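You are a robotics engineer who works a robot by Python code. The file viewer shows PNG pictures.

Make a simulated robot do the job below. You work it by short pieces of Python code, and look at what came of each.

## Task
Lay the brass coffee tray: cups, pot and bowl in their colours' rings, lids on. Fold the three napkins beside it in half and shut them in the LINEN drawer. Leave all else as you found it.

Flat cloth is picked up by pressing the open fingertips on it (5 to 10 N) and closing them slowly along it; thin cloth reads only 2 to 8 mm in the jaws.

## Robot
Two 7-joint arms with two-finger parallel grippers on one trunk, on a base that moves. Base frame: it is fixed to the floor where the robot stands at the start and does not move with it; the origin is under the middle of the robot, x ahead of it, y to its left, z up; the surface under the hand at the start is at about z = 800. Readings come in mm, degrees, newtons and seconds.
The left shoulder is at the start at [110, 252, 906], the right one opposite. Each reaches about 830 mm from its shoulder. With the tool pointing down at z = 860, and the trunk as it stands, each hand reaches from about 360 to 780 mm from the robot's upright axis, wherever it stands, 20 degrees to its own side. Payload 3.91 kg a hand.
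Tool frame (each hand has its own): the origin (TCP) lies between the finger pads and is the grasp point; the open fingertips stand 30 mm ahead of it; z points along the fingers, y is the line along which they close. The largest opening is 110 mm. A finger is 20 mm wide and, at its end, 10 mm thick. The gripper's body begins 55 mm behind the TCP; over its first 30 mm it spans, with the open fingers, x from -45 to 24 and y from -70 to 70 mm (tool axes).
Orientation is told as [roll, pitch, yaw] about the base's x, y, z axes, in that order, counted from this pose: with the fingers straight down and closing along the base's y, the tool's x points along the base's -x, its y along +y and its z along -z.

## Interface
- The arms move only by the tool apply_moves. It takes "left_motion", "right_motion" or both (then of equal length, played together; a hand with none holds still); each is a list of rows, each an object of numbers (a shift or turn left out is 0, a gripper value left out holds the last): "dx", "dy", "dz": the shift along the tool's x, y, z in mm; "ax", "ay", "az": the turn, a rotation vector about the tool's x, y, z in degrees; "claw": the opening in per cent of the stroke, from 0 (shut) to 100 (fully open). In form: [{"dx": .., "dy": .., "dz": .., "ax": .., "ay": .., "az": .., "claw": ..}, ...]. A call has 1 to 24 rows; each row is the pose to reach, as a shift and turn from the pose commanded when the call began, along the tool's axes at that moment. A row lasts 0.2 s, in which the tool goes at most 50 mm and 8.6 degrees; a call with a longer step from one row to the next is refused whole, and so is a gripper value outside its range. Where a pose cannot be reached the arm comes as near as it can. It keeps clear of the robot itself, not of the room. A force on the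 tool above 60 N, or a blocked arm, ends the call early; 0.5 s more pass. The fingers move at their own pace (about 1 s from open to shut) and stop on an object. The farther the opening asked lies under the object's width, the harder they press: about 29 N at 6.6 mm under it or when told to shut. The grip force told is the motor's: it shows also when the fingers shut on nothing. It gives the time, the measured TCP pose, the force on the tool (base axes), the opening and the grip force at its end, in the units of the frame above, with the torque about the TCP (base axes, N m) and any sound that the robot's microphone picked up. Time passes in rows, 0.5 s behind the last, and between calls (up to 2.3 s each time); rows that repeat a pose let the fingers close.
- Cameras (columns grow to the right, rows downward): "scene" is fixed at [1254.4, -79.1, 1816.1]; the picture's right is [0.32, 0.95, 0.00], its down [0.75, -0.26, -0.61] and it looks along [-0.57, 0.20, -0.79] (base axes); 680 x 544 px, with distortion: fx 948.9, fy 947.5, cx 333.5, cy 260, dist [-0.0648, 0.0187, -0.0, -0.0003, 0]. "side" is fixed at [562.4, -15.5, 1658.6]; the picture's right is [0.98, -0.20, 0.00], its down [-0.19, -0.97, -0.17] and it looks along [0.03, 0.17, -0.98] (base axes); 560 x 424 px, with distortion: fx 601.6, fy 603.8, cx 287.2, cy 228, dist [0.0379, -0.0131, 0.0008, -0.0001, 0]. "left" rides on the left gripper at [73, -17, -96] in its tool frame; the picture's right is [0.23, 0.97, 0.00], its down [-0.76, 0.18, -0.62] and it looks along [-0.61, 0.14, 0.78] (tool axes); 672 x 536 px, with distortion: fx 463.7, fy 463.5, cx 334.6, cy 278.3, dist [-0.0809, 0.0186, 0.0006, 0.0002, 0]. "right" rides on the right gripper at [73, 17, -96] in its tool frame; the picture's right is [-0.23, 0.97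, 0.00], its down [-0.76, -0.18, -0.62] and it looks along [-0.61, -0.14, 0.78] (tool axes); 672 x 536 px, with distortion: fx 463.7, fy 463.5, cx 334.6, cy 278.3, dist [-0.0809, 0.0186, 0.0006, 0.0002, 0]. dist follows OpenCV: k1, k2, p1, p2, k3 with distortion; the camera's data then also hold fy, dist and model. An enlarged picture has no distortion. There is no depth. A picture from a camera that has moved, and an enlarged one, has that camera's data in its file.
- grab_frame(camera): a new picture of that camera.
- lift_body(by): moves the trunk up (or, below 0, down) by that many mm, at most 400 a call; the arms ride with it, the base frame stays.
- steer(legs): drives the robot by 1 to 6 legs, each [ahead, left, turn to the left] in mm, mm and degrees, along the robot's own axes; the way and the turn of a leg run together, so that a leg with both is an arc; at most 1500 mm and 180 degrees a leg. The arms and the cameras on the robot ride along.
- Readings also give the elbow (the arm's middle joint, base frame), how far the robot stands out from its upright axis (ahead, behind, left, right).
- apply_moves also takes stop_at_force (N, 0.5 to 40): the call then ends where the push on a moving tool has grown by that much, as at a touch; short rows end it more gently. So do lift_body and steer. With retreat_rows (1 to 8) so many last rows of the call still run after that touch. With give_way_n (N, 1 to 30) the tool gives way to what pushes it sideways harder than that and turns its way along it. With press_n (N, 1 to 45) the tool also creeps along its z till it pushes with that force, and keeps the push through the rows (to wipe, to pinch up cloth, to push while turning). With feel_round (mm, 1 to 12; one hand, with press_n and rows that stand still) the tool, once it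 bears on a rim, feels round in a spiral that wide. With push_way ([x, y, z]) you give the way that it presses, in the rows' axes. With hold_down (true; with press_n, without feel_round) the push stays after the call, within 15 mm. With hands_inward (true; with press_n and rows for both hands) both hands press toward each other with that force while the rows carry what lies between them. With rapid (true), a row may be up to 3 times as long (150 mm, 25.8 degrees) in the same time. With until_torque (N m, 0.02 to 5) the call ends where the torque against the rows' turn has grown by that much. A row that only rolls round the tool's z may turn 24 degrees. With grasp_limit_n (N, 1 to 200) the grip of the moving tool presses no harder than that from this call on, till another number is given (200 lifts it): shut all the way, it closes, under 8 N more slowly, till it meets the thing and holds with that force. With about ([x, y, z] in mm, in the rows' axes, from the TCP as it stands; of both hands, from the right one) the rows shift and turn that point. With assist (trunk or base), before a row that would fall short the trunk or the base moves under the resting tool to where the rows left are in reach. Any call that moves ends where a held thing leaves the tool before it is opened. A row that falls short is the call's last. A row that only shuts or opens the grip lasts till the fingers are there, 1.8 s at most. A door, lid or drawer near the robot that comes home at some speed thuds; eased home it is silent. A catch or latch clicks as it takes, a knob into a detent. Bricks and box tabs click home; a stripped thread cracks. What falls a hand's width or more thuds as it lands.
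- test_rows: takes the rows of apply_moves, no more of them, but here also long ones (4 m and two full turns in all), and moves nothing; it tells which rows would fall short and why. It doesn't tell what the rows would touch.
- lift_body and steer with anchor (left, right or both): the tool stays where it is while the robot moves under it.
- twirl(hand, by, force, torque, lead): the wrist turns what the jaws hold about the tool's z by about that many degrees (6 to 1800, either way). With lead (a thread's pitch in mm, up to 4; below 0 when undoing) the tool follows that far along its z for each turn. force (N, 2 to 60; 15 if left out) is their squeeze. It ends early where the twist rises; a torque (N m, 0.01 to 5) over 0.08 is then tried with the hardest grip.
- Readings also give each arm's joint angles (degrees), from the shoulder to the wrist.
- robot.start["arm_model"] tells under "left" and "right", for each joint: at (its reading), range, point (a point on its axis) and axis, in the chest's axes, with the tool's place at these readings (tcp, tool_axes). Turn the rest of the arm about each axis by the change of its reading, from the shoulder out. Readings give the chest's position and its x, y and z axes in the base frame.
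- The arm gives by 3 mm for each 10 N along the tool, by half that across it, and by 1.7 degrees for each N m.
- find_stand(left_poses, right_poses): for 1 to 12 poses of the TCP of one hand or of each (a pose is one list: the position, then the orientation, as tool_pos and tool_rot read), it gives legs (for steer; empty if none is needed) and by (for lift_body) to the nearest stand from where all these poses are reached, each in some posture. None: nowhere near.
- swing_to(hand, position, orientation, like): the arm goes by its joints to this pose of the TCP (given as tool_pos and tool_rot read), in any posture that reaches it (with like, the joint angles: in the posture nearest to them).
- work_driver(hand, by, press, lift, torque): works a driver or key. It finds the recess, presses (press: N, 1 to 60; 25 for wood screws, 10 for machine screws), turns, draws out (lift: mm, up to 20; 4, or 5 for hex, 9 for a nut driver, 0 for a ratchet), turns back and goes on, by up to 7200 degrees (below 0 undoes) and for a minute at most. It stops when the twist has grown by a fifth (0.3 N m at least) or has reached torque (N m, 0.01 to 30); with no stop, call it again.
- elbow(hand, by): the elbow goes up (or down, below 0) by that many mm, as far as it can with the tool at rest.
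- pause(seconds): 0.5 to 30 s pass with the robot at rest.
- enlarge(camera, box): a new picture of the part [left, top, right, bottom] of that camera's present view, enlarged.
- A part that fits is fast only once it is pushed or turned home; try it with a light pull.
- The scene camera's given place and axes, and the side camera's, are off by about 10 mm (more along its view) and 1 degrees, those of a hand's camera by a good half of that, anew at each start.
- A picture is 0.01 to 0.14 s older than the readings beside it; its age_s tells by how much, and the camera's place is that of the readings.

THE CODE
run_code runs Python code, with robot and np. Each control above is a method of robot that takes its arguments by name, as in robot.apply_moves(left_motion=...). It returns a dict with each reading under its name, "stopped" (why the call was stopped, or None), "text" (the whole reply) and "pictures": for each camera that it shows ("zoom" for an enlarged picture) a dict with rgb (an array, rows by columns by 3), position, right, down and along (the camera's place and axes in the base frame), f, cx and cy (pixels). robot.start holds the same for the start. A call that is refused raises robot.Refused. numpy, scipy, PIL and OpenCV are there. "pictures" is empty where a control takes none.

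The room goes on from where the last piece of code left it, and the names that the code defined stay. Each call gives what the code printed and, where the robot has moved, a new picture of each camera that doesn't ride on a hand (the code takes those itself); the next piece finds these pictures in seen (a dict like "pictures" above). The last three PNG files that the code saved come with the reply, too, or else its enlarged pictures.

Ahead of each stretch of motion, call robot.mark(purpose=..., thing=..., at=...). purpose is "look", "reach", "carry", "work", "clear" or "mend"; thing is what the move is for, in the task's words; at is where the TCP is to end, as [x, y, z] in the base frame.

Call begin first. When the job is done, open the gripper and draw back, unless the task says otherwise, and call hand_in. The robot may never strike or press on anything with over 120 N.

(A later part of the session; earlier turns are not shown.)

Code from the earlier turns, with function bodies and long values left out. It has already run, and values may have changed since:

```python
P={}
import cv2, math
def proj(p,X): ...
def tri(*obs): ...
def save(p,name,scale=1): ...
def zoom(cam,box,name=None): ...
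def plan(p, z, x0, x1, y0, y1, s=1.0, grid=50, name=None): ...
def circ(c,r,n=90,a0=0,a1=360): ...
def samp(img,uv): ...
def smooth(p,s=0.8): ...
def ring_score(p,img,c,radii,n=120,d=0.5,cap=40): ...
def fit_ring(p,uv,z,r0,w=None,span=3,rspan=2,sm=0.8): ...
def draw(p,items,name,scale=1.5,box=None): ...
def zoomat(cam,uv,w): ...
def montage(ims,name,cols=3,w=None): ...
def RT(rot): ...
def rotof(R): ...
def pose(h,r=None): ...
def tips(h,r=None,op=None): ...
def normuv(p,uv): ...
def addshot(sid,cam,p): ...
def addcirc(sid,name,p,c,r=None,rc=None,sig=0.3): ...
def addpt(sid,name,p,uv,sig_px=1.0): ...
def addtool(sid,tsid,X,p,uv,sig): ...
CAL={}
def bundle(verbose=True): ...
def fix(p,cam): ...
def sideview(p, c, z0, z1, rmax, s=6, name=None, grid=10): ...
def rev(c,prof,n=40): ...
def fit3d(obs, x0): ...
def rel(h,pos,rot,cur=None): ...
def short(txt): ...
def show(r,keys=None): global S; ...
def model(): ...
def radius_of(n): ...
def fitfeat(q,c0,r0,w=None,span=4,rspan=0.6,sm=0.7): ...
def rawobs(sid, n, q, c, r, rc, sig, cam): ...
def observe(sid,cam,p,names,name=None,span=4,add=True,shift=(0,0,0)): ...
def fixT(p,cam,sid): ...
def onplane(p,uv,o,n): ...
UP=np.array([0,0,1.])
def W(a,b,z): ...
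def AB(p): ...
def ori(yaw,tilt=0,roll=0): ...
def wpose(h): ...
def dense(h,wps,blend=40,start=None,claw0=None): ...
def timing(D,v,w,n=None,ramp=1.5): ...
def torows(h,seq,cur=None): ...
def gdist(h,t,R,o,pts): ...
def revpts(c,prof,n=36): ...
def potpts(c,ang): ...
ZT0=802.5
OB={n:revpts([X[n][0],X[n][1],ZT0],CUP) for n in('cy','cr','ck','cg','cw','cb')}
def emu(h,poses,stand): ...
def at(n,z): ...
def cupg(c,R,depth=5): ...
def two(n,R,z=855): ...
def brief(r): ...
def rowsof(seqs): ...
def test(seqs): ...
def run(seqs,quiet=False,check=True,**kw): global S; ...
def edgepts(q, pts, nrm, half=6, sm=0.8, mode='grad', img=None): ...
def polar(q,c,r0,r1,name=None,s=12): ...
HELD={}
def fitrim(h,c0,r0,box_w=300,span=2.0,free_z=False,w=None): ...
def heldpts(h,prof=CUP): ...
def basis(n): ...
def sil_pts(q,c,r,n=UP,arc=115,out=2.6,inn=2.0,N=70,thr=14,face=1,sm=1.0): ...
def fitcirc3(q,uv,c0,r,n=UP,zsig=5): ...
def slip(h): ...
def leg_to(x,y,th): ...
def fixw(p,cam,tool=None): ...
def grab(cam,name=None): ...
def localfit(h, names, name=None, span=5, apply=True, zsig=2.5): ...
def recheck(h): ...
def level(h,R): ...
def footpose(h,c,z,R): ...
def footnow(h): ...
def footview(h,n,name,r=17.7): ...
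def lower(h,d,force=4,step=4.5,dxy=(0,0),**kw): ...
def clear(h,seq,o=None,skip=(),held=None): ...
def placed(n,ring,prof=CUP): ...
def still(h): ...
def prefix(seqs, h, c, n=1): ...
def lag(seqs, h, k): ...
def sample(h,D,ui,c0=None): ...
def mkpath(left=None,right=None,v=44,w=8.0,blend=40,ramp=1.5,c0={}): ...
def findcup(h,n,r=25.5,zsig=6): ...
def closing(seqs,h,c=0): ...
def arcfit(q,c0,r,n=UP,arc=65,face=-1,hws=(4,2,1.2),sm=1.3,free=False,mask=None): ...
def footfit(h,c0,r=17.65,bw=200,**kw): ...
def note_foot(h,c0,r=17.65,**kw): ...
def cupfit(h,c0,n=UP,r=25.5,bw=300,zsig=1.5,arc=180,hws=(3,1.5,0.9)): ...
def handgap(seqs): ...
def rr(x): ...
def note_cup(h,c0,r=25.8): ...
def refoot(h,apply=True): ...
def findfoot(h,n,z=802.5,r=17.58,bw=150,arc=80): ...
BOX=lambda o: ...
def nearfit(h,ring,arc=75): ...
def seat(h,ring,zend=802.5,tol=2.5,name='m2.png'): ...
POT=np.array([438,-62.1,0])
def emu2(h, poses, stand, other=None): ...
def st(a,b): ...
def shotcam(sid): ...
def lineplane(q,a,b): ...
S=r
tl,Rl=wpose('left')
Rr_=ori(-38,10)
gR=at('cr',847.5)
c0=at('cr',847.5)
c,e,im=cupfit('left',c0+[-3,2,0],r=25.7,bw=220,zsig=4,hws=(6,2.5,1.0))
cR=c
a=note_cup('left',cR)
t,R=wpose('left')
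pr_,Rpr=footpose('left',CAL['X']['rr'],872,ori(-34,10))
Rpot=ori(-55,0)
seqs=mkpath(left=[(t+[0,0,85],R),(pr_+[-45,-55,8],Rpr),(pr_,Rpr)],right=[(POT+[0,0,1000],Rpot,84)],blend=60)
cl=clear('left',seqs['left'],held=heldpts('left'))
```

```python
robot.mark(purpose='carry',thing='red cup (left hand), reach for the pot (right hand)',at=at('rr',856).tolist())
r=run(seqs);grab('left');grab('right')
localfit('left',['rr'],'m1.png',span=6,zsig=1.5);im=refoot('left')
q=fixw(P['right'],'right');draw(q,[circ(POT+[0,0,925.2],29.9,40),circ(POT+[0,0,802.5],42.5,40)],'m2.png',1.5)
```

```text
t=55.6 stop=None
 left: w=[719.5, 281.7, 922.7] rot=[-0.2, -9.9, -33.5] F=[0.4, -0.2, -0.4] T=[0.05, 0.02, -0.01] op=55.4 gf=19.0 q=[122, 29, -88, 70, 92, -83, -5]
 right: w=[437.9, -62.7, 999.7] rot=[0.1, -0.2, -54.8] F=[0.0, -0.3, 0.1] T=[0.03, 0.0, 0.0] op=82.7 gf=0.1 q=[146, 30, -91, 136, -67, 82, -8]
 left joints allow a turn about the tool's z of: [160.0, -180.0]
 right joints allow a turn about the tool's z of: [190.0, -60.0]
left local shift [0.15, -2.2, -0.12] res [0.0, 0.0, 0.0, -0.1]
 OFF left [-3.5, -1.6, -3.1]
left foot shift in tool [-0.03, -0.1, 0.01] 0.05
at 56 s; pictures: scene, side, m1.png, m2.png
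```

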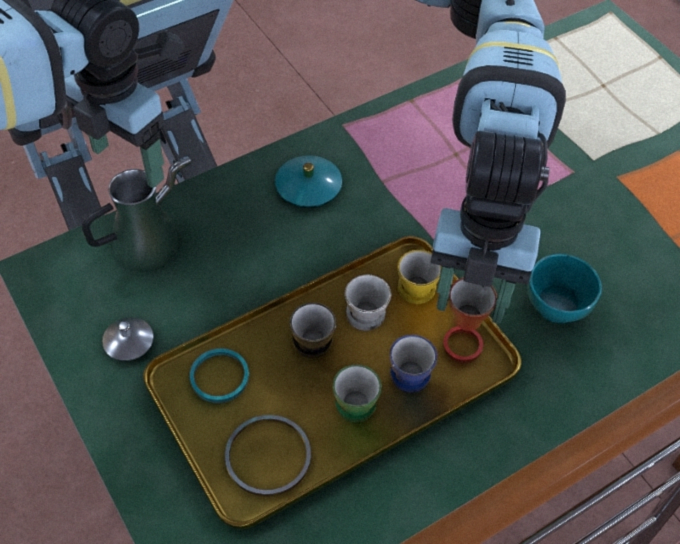

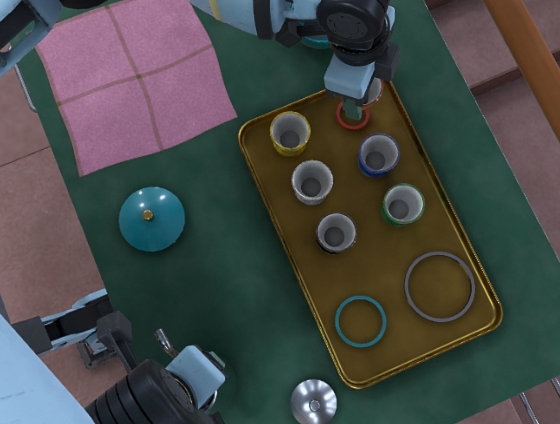

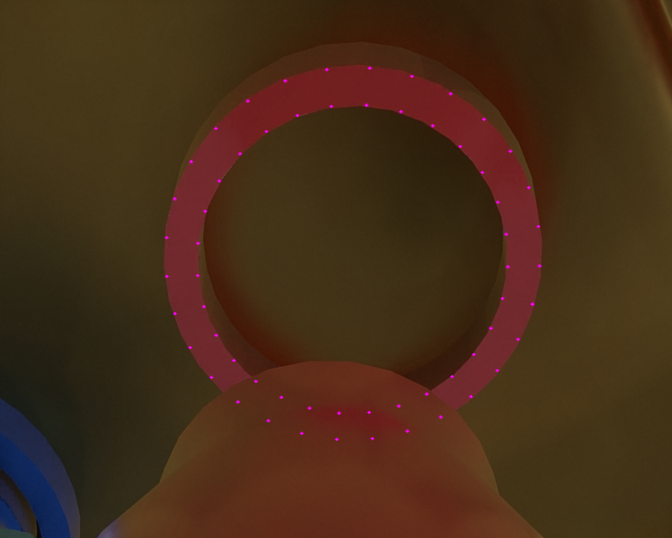

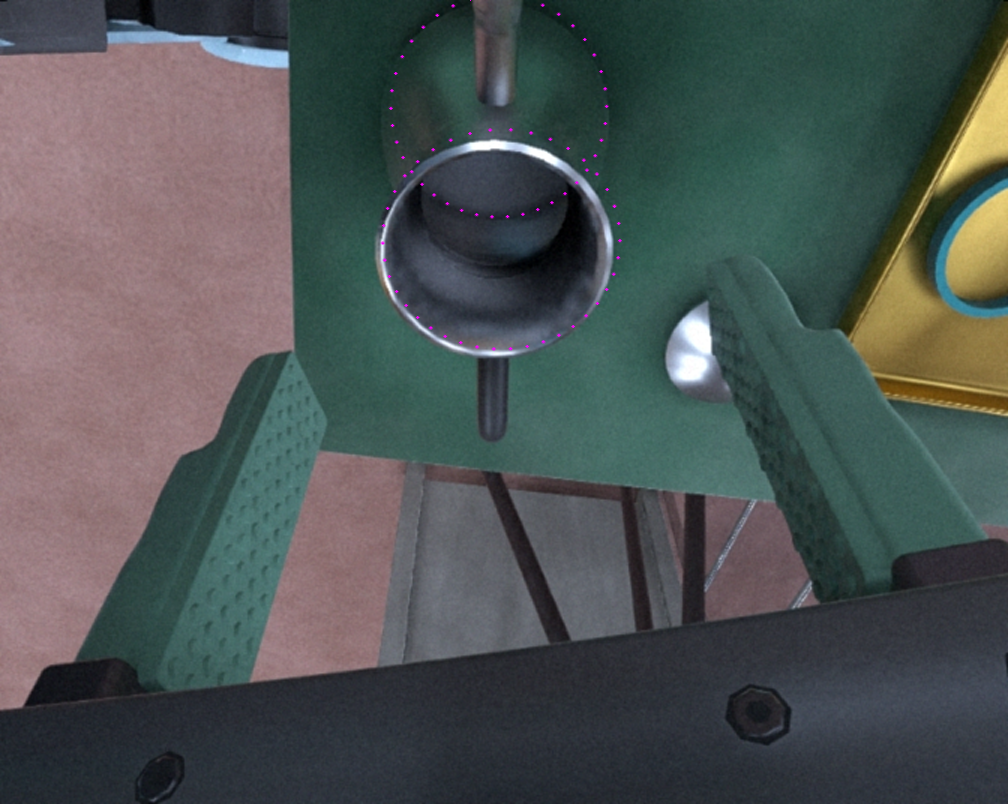

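```python
q=fixw(P['right'],'right');q=fixw(zoomat('right',(330,165),240),'right')
c,r_=fitfeat(q,POT+[-1,-2.5,925.2],29.9,2.3,span=3,rspan=1.2,sm=1.3);print(c,r_)
c2,r2,e,im=arcfit(q,c,r_,arc=179,face=1,hws=(1.2,0.8),free=True);print(c2,r2,e)
montage([draw(q,[circ(c,r_,40),circ(c,r_-2.3,40)],None,1),im],'m1.png',2)
```

```text
[437.5 -65.2 925.2] 30.15903855191732
[437.7 -65.  925.2] 29.75101971485074 0.17937085410775744
at 56 s; pictures: m1.png
```

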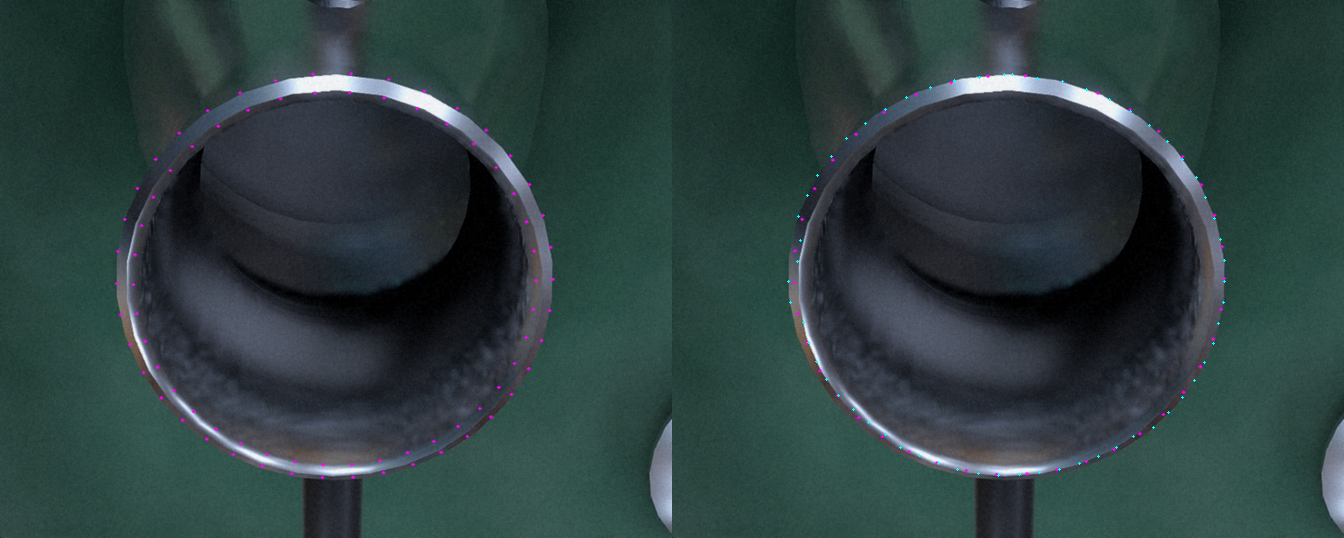

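```python
cP=np.array([437.2,-65.4,925.2])
OB['pot']=potpts([cP[0],cP[1],ZT0],110)
seqs=mkpath(left=[footpose('left',CAL['X']['rr'],817.5,wpose('left')[1])],right=[(cP-[0,0,8],Rpot)],v=32)
print(clear('right',seqs['right']),clear('left',seqs['left'],held=heldpts('left')))
r=run(seqs,quiet=True);seat('left','rr');assert footnow('left')[0][2]<809
placed('cr','rr')
robot.mark(purpose='reach',thing='pot (right hand); left hand lets go of the red cup',at=(cP-[0,0,8]).tolist())
r=run({'left':[(*wpose('left'),68)],'right':[(*wpose('right'),0)]},grasp_limit_n=30)
grab('right','m1.png')
```

```text
{'pot': (11, 'tip-', 2)} {'cb': (17, 'tip-', 2)}
left rr ring seen at [-0.13, 0.19, 0.0] ring-foot [-0.2, 0.67, -2.88] lean 0.1
left stopped by touch: True foot [  0.9  -0.3 807.1] F [0.5, -0.1, 0.7]
t=59.6 stop=None
 left: w=[721.8, 280.8, 856.7] rot=[-0.2, -10.0, -33.5] F=[0.3, -0.2, 0.1] T=[0.05, 0.04, 0.01] op=68.4 gf=0.0 q=[117, 29, -91, 69, 89, -77, -6]
 right: w=[436.8, -64.7, 917.3] rot=[0.0, -0.1, -55.3] F=[-0.2, 0.1, 0.1] T=[0.0, -0.03, 0.01] op=59.3 gf=28.9 q=[138, 28, -102, 140, -83, 76, -2]
 left_mean force: [0.4, -0.01, 0.25]
 right_mean force: [-0.28, -0.06, 0.06]
 left joints allow a turn about the tool's z of: [160.0, -170.0]
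 right joints allow a turn about the tool's z of: [180.0, -170.0]
at 60 s; pictures: scene, side, m2.png, m1.png
```

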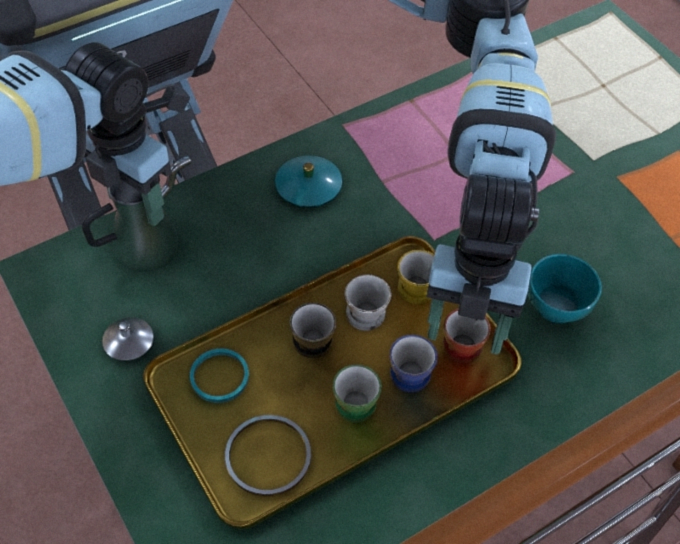

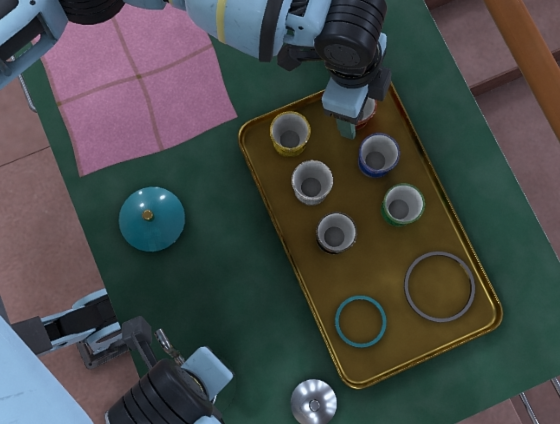

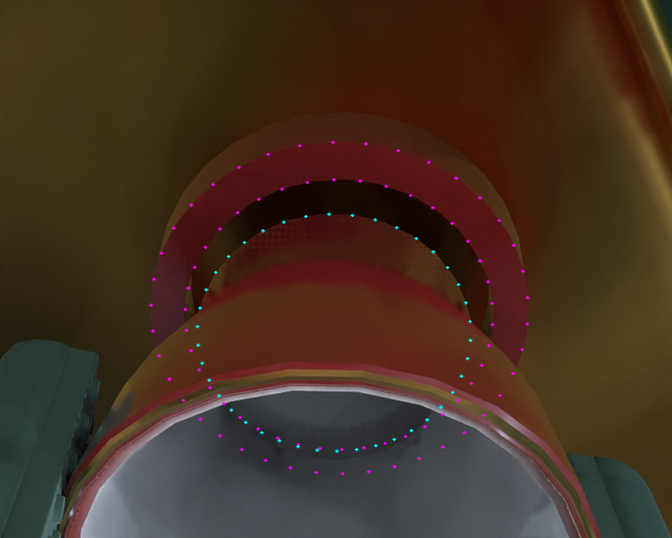

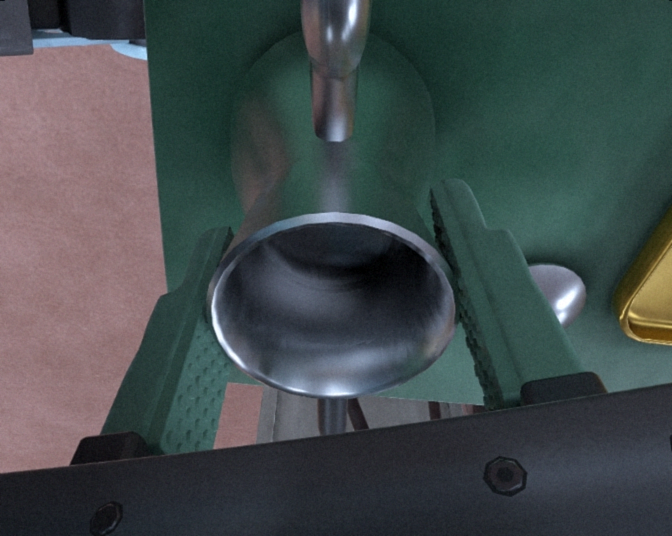

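```python
q=fixw(P['right'],'right');qz=fixw(zoomat('right',(332,305),320),'right')
c,r_,e,im=arcfit(qz,cP,30,arc=179,face=1,hws=(1.5,0.8),free=True);print('rim',c,r_,e)
qf=fixw(zoomat('right',(332,100),260),'right')
cf,rf,e,im2=arcfit(qf,np.r_[c[:2],802.5],42.5,arc=70,hws=(3,1.5,1),free=True);print('foot',cf,rf,e)
zb=fix(zoomat('scene',(565,290),120),'scene');zb2=fix(zoomat('side',(321,30),110),'side')
cb1,rb1,e,im3=arcfit(zb,at('bowl',851.6),45,arc=110,face=1,hws=(2,1),free=True);print('bowl rim',cb1,rb1,e)
cb2,rb2,e,im4=arcfit(zb,at('bowl',802.5),29,arc=35,hws=(2,1));print('bowl foot',cb2,rb2,e)
montage([im,im2,draw(zb,rev(cb1,[(rb1,851.6),(48,836),(29,802.5)]),None,1),draw(zb2,rev(cb1,[(rb1,851.6),(48,836)]),None,1)],'m1.png',2)
```

```text
rim [437.1 -65.2 925.2] 29.949695420979054 0.26045040499923844
foot [438.1 -68.3 802.5] 45.85362856333224 0.1876380305148262
bowl rim [700.5 425.3 851.6] 45.37966262163144 0.061737929952144555
bowl foot [700.3 425.4 802.5] 29 0.042106534634784865
at 60 s; pictures: m1.png
```

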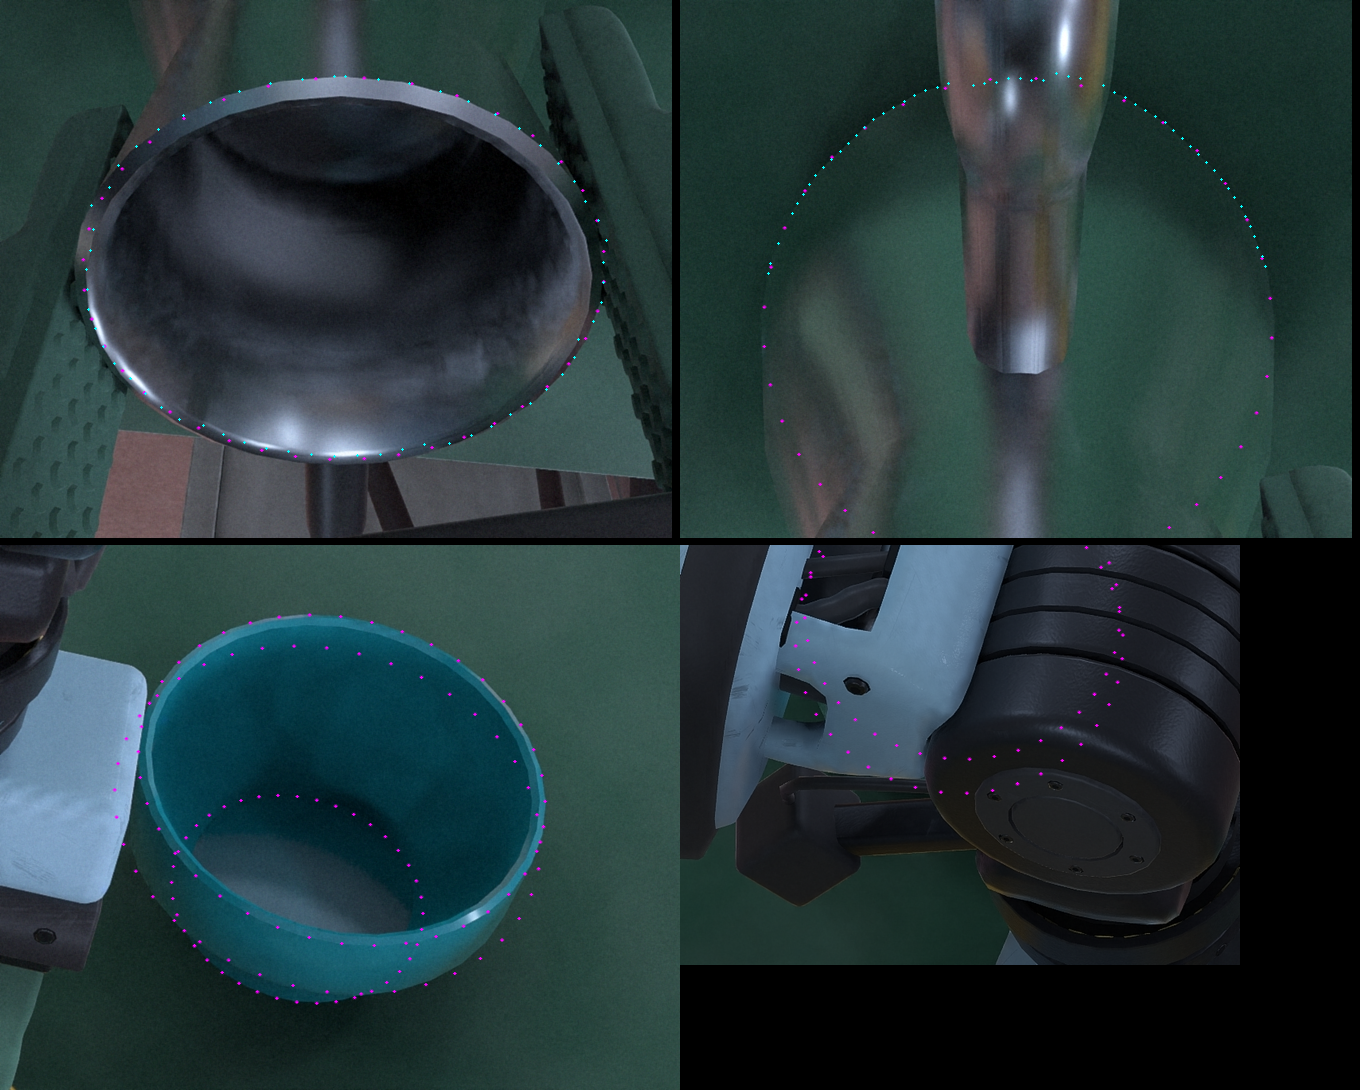

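```python
t,R=wpose('right');f=np.array([437.0,-65.5,802.5])
HELD['right']=dict(foot=R.T@(f-t),up=R.T@UP,ref=P['right']['rgb'].copy(),rim=R.T@(f+[0,0,122.7]-t),rf=42.4)
potheld=(potpts(f,110)-t)@R;del OB['pot'];print(HELD['right']['rim'])
BOWL=[(28.6,0),(31,10),(44,24),(46.3,34),(45.3,49)];CAL['X']['bowl']=np.array([700.4,425.4,851.6]);OB['bowl']=revpts([700.4,425.4,ZT0],BOWL)
pp,Rpp=footpose('right',CAL['X']['rs'],846,ori(-60,0))
tl,Rl=wpose('left');Rbw=ori(-10,8);gBw=at('bowl',846)
seqs=mkpath(right=[(t+[0,0,68],R),(pp+[-70,-15,18],Rpp),(pp,Rpp)],left=[(tl+[0,0,70],Rl,68),(gBw-Rbw[:,2]*80,Rbw,110)],blend=50,v=38,c0={'left':68})
print(len(seqs['left']),clear('right',seqs['right'],held=potheld),clear('left',seqs['left']),handgap(seqs))
robot.mark(purpose='carry',thing='pot (right hand), reach for the bowl (left hand)',at=at('rs',921).tolist())
r=run(seqs);grab('left');grab('right')
montage([HELD['right']['ref'],draw(fixw(P['right'],'right'),model(),None,1)],'m1.png',2)
draw(fixw(P['left'],'left'),rev(at('bowl',0),[(45.3,851.6),(28.6,802.5)]),'m2.png',1)
```

```text
[-0.8 -0.3 -7.9]
13 {'lp': (38, 'held', 5)} {'cy': (40, 'fin-', 0), 'cb': (14, 'tip-', 1), 'cr': (5, 'tip-', 1)} [301, 301, 281, 258, 239, 224, 214, 207, 204, 207, 216, 229, 234]
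t=62.8 stop=None
 left: w=[689.5, 427.5, 924.8] rot=[0.0, -7.9, -10.1] F=[0.2, -0.5, -0.2] T=[0.07, 0.01, -0.01] op=108.4 gf=0.0 q=[123, 42, -88, 68, 90, -85, 3]
 right: w=[787.2, 7.2, 960.4] rot=[-0.1, -0.1, -60.1] F=[-0.4, 0.1, -3.3] T=[-0.02, -0.04, -0.01] op=59.3 gf=29.4 q=[130, 9, -100, 50, -78, 90, -66]
 left joints allow a turn about the tool's z of: [170.0, -170.0]
 right joints allow a turn about the tool's z of: [240.0, -100.0]
at 63 s; pictures: scene, side, m1.png, m2.png
```

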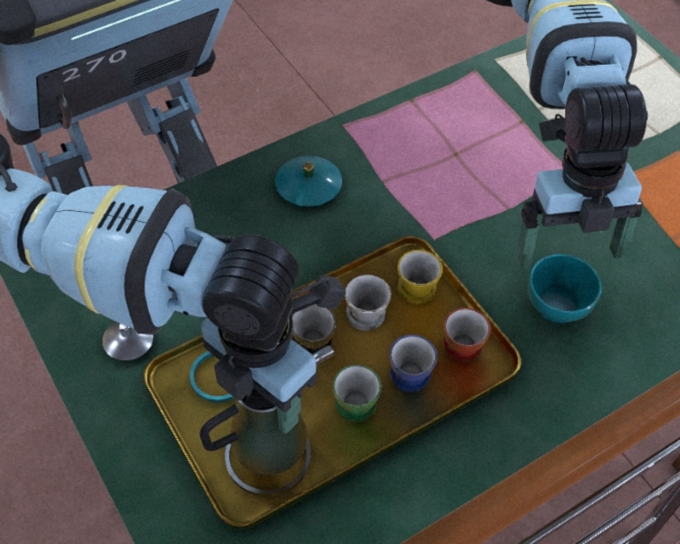

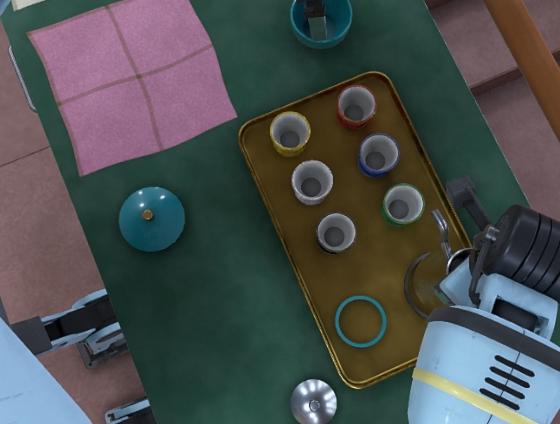

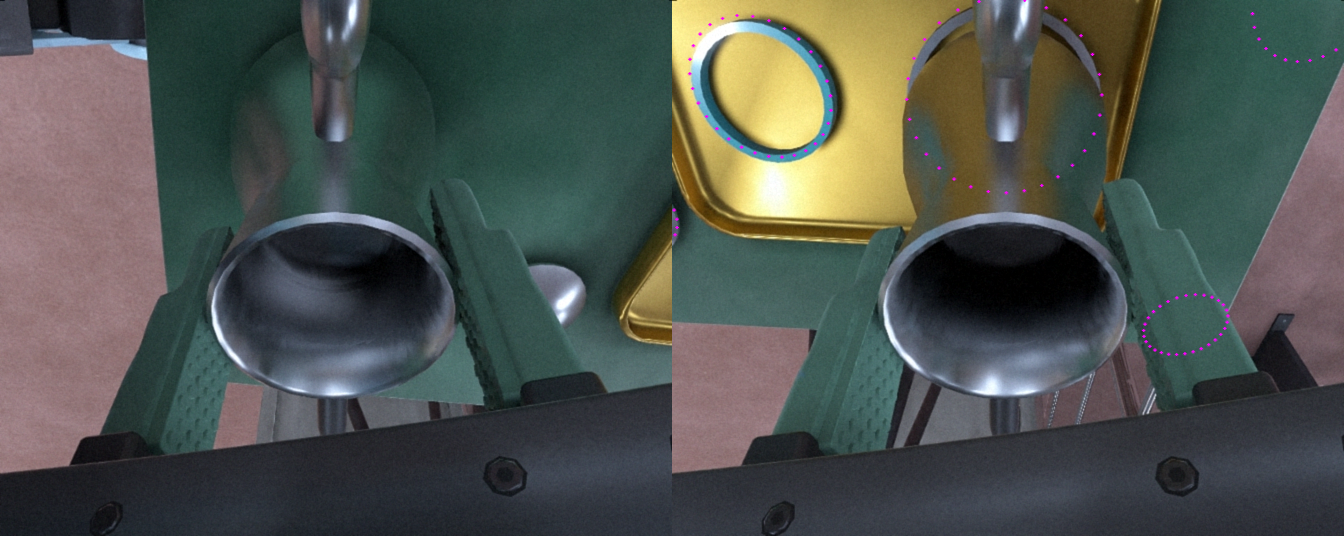

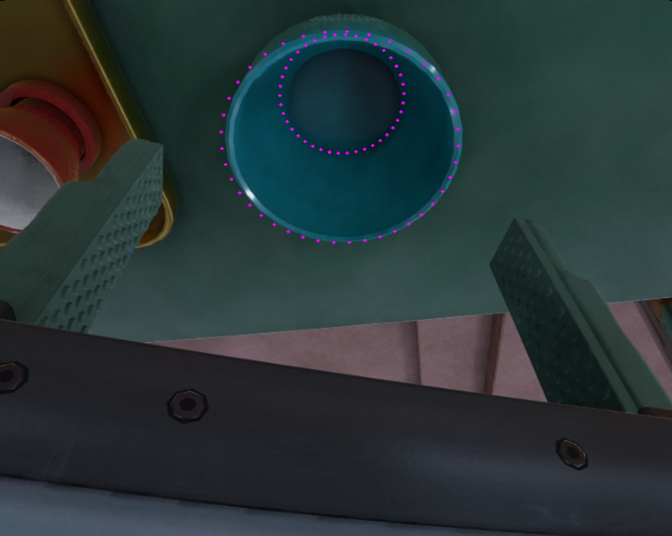

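```python
localfit('right',['rt'],'m1.png',span=6,zsig=2)
def nearfit(h,ring,arc=75,span=2.4,gap=0):
    from scipy.optimize import minimize
    c0=CAL['X'][ring];r0=radius_of(ring);q=fixw(P[h],h);dist=np.linalg.norm(c0-q['position'])
    q=fixw(zoomat(h,proj(q,c0)[0]-[0,20],int(np.clip(3.0*r0/dist*464,160,480))),h);img=smooth(q,1.3)
    w=q['position']-c0;a0=math.degrees(math.atan2(w[1],w[0]))
    def arcs(c,r): return np.vstack([circ(c,r,30,a0-arc,a0-gap),circ(c,r,30,a0+gap,a0+arc)])
    def f(x):
        s=0
        for r in(r0,r0-4.45):
            c=[x[0],x[1],c0[2]];a=samp(img,proj(q,arcs(c,r-0.35)));b=samp(img,proj(q,arcs(c,r+0.35)));s+=np.sqrt(np.linalg.norm(a-b,axis=1)).mean()
        return -s
    cand=sorted([(f(c0[:2]+[dx,dy]),dx,dy) for dx in np.arange(-span,span+.1,0.4) for dy in np.arange(-span,span+.1,0.4)])
    x0=c0[:2]+cand[0][1:];x=minimize(f,x0,method='Nelder-Mead',options=dict(initial_simplex=np.vstack([x0,x0+np.eye(2)*0.2]),xatol=0.02)).x
    c=np.r_[x,c0[2]];fo,l=footnow(h);print(h,ring,'ring seen at',np.round(c-c0,2).tolist(),'ring-foot',np.round(c-fo,2).tolist(),'lean',round(l,2))
    return c,draw(q,[circ(c,r0,40),circ(c,r0-4.45,40),(circ(fo,HELD[h].get('rf',17.6),40),(0,255,255))],None,1)
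cRS,im=nearfit('right','rs',arc=65,gap=22,span=3)
q=fixw(P['left'],'left');q=fixw(zoomat('left',(345,140),330),'left')
cBw,r_=fitfeat(q,at('bowl',851.6),45.3,2.8,span=4,rspan=1.2,sm=1.3);print(cBw,r_)
montage([im,draw(q,[circ(cBw,r_,40),circ(cBw,r_-2.8,40)],None,1)],'m2.png',2)
```

```text
right local shift [-1.31, 2.55, -0.93] res [-0.0, -0.0, 0.2, -0.5]
 OFF right [-3.0, 0.7, 3.8]
right rs ring seen at [-0.65, 0.4, 0.0] ring-foot [0.23, -1.83, -31.05] lean 0.1
[700.1 427.  851.6] 45.05522907052183
at 63 s; pictures: m1.png, m2.png
```

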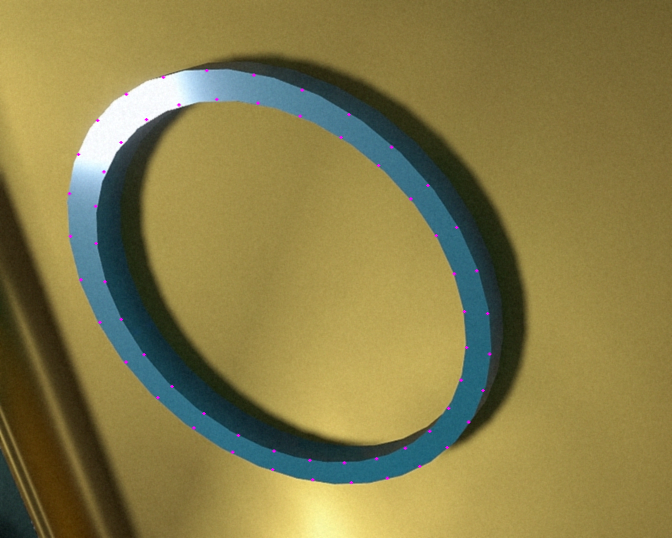

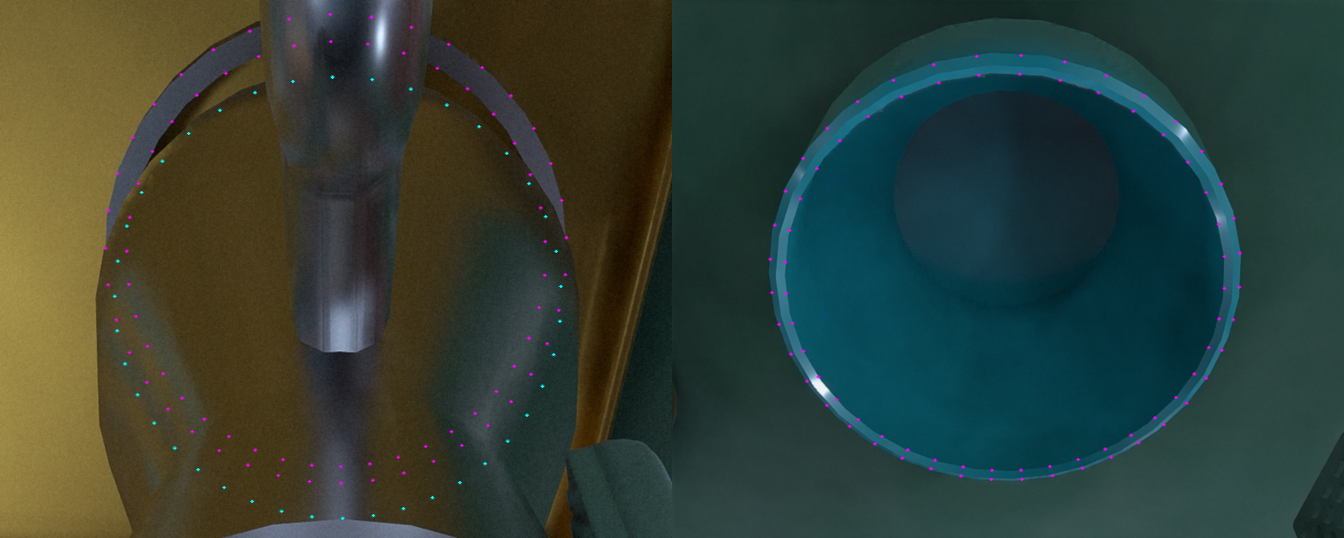

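```python
gB_=np.r_[cBw[:2]+[0.3,0],837.5]
seqs=mkpath(right=[footpose('right',cRS,817.5,wpose('right')[1])],left=[(cupg(gB_,Rbw,8),Rbw)],v=32)
print(clear('left',seqs['left'],o=108))
r=run(closing(seqs,'left'),grasp_limit_n=25);grab('left');grab('right')
c,im=nearfit('right','rs',arc=60,gap=22,span=1.6)
zp=fix(zoomat('scene',(268,450),130),'scene');f,_=footnow('right')
montage([im,draw(zp,[circ(CAL['X']['rs'],44.7,40),(circ(f,42.4,40),(0,255,255))],None,1)],'m1.png',2);save(P['left'],'m2.png')
```

```text
{'bowl': (6, 'tip-', 2)}
t=64.9 stop=None
 left: w=[699.1, 427.4, 845.2] rot=[-0.1, -8.2, -10.1] F=[0.3, 0.5, 0.5] T=[0.02, 0.05, 0.0] op=89.7 gf=23.1 q=[116, 40, -91, 64, 88, -77, 1]
 right: w=[785.4, 8.0, 932.3] rot=[-0.1, -0.1, -60.1] F=[-0.3, 0.0, -3.3] T=[-0.02, -0.03, 0.0] op=59.3 gf=28.8 q=[128, 10, -100, 52, -79, 88, -66]
 left joints allow a turn about the tool's z of: [170.0, -170.0]
 right joints allow a turn about the tool's z of: [240.0, -100.0]
right rs ring seen at [-0.66, 0.31, 0.0] ring-foot [0.71, -0.11, -3.85] lean 0.1
at 65 s; pictures: scene, side, m1.png, m2.png
```

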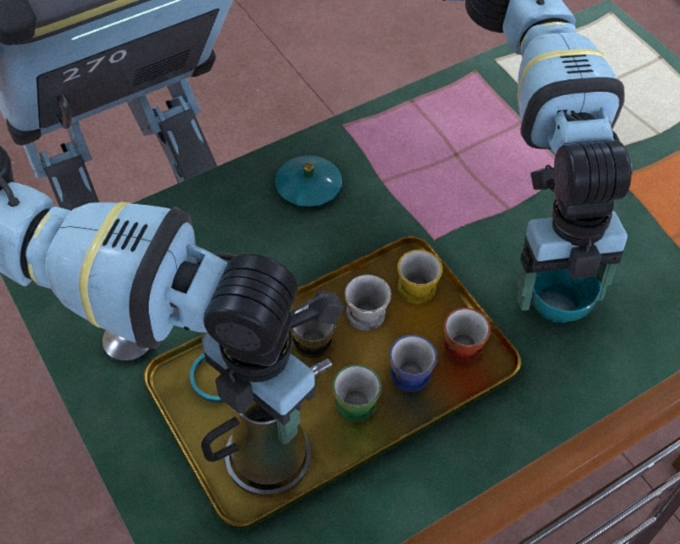

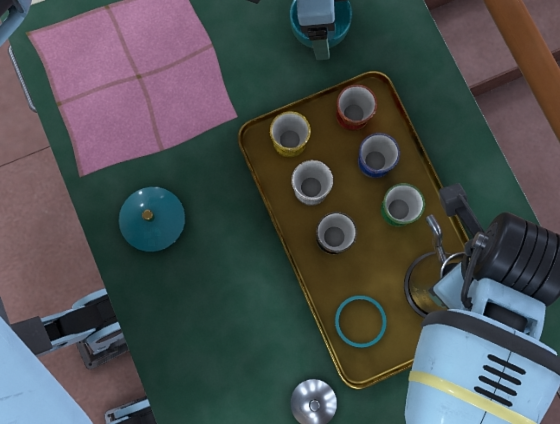

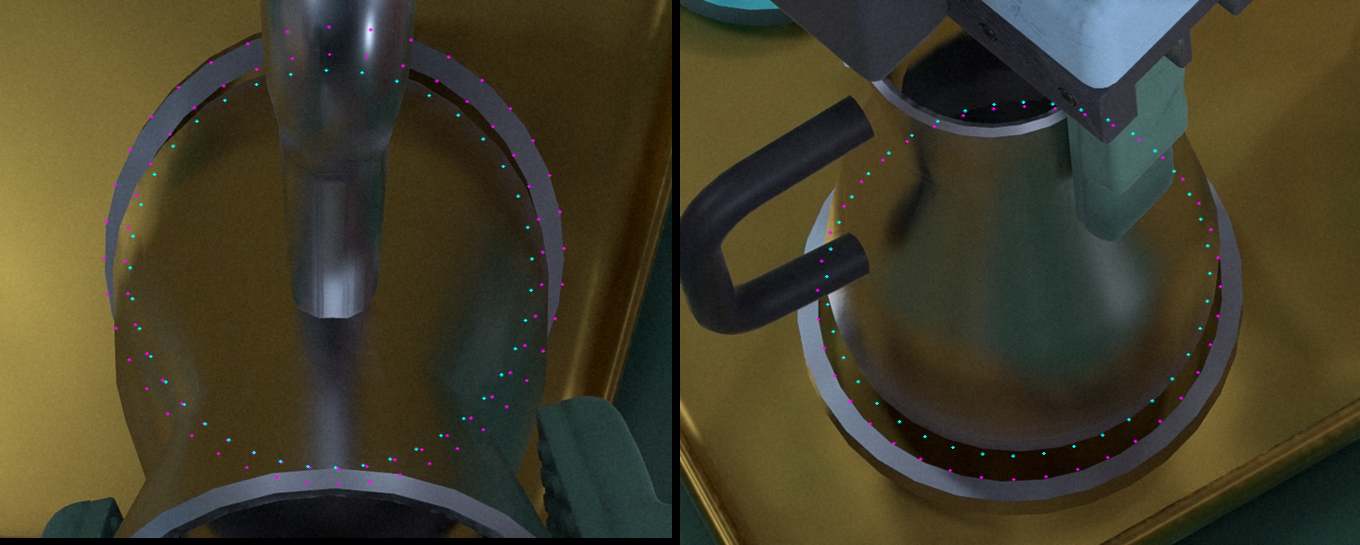

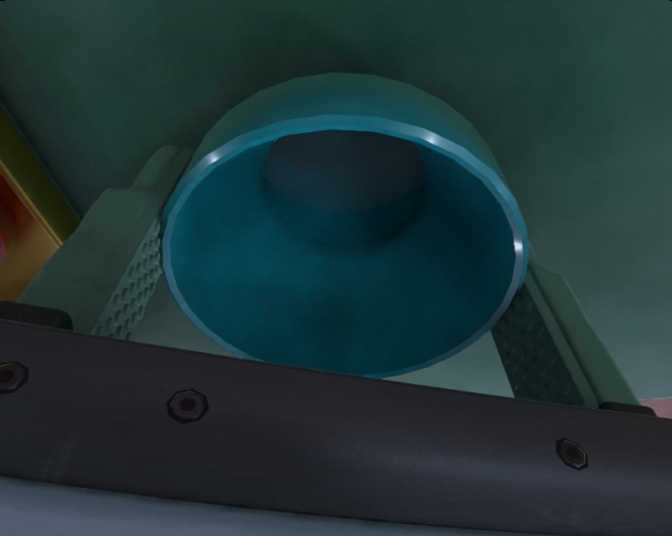

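```python
f,_=footnow('right');r=lower('right',f[2]-802.5,dxy=(1.3,-0.2),force=5);print(footnow('right'))
q=fixw(P['left'],'left');q=fixw(zoomat('left',(345,250),440),'left')
c,r_=fitfeat(q,cBw,45.2,2.8,span=2.4,rspan=1.2,sm=1.3);print(c,r_)
draw(q,[circ(c,r_,60),circ(c,r_-2.8,60)],'m1.png',1.5)
zoomat('scene',(268,450),130)
```

```text
t=66.2 stop=None
 left: w=[699.1, 427.4, 845.2] rot=[-0.1, -8.2, -10.1] F=[0.1, 0.0, 0.3] T=[0.03, 0.04, -0.02] op=89.7 gf=22.7 q=[116, 40, -91, 64, 88, -77, 1]
 right: w=[786.7, 7.7, 918.0] rot=[-0.1, -0.1, -60.1] F=[-0.2, -0.1, -2.2] T=[-0.01, 0.11, -0.02] op=59.3 gf=28.5 q=[127, 10, -101, 52, -79, 86, -66]
 right joints allow a turn about the tool's z of: [240.0, -100.0]
(array([786.6,   6.7, 803.2]), 0.09999984769748925)
[699.1 428.  851.6] 45.3166497100767
at 66 s; pictures: scene, side, m1.png
```

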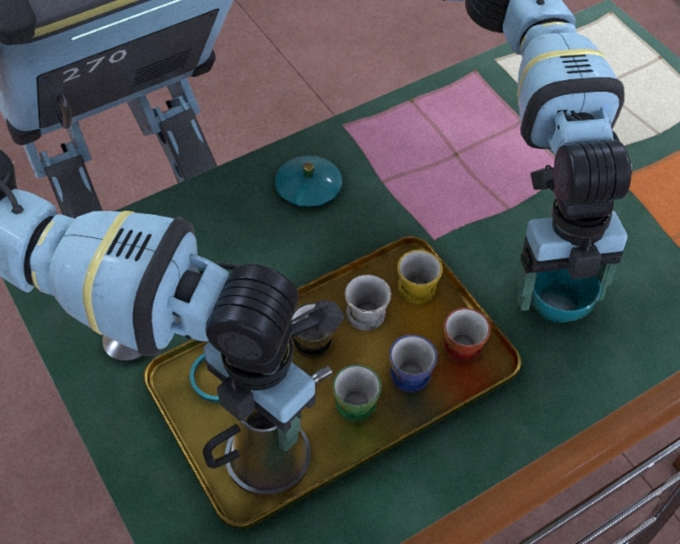

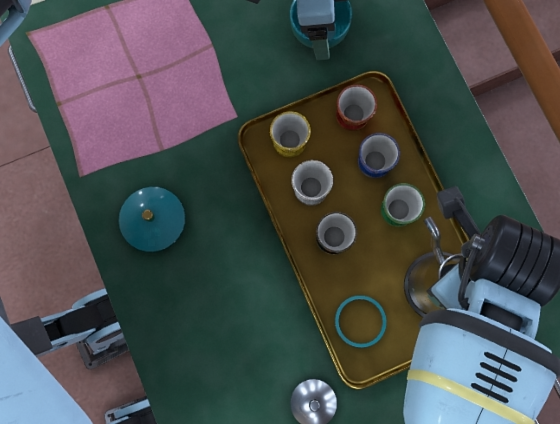

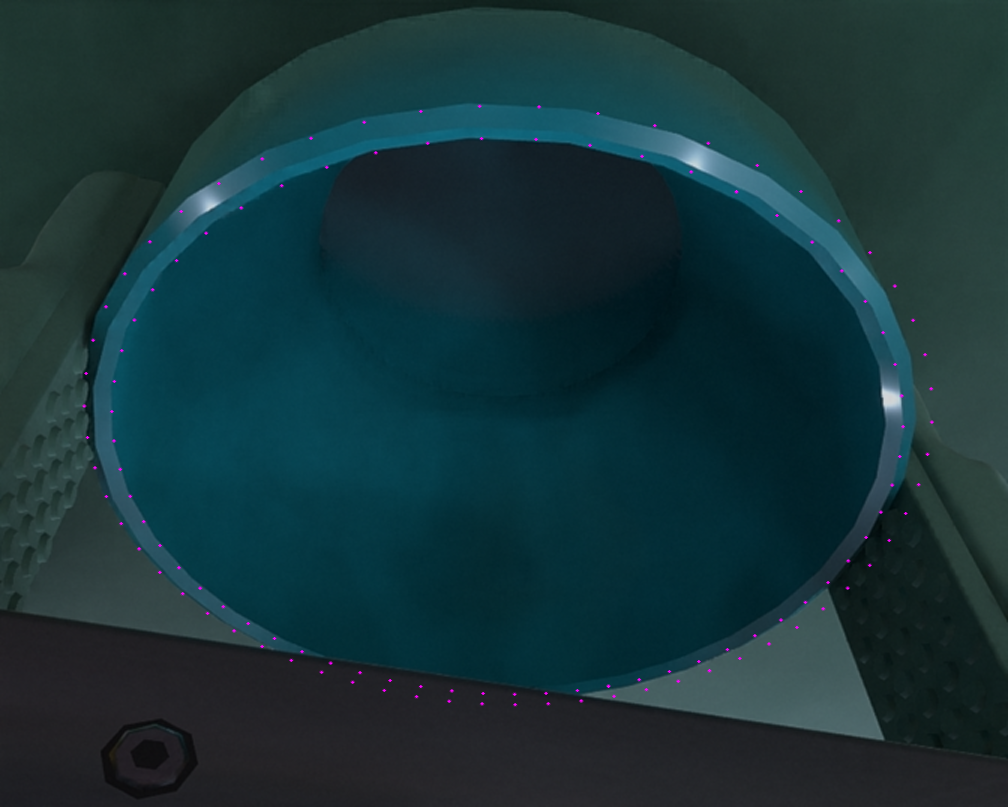

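```python
grab('right');montage([HELD['right']['ref'],P['right']['rgb']],'m1.png',2)
zp=fix(zoomat('scene',(268,450),130),'scene');zq=fix(zoomat('side',(440,280),110),'side');f,_=footnow('right')
montage([zp,zq],'m2.png',2)
```

```text
at 66 s; pictures: m1.png, m2.png
```

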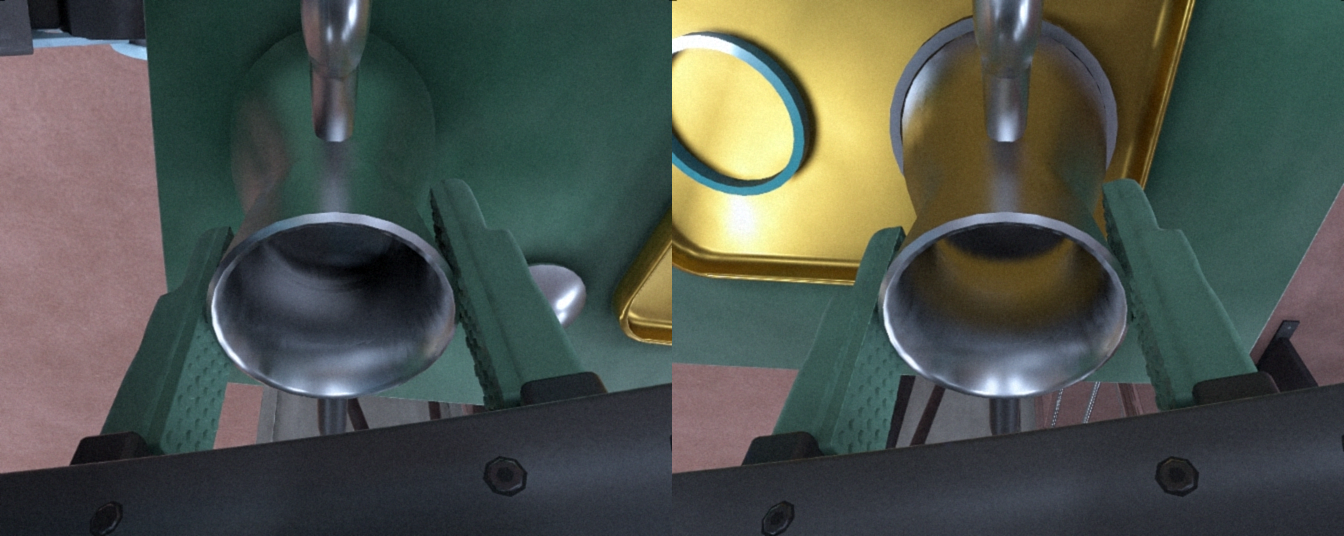

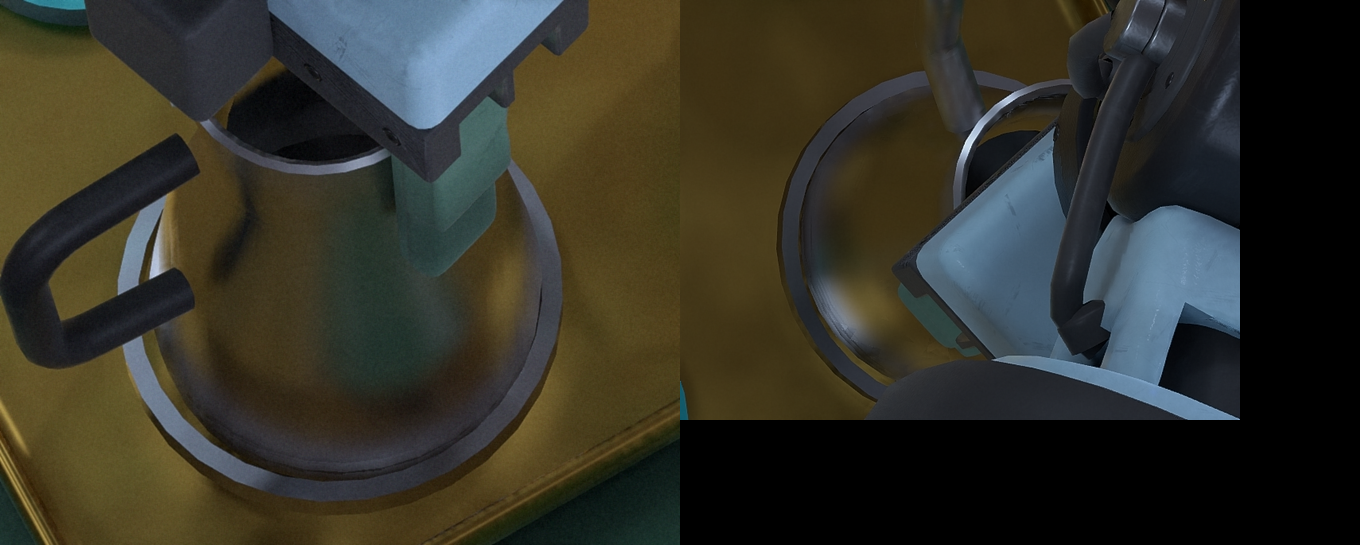

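```python
r=lower('right',3,force=3,step=1.5);print(footnow('right'))
q=fixw(P['left'],'left');q=fixw(zoomat('left',(345,250),440),'left')
pts=np.array([(140,262),(175,218),(250,163),(350,124),(475,104),(600,115),(720,152),(830,222),(893,305),(915,410),(900,500),(830,588),(730,648),(610,688),(250,640),(160,572),(105,485),(93,400),(100,325)])/1.5
for rr_ in(44.6,45.0,45.4):
    c,e=fitcirc3(q,pts,cBw,rr_,zsig=20);print(rr_,c,e)
```

```text
t=67.2 stop=stopped in row 2 (right hand): the force on the tool changed by as much as was asked; the commanded pose now lies on the row's line, as far along as the tool got
 left: w=[699.1, 427.4, 845.2] rot=[-0.1, -8.2, -10.1] F=[0.0, -0.1, 0.0] T=[0.05, 0.0, 0.0] op=89.7 gf=22.4 q=[116, 40, -91, 64, 88, -77, 1]
 right: w=[786.8, 7.7, 917.9] rot=[-0.2, -0.1, -60.0] F=[-0.4, -0.1, -2.0] T=[-0.01, 0.0, 0.0] op=59.3 gf=29.2 q=[127, 10, -100, 52, -79, 87, -66]
 right joints allow a turn about the tool's z of: [240.0, -100.0]
(array([786.6,   6.6, 803.1]), 0.19999969537934906)
44.6 [698.8 427.5 851.1] 0.09502069966073634
45.0 [699.5 427.5 850.4] 0.09633975723319566
45.4 [700.3 427.5 849.7] 0.09768999129990875
at 67 s; pictures: scene, side, 584_zoom.png
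```

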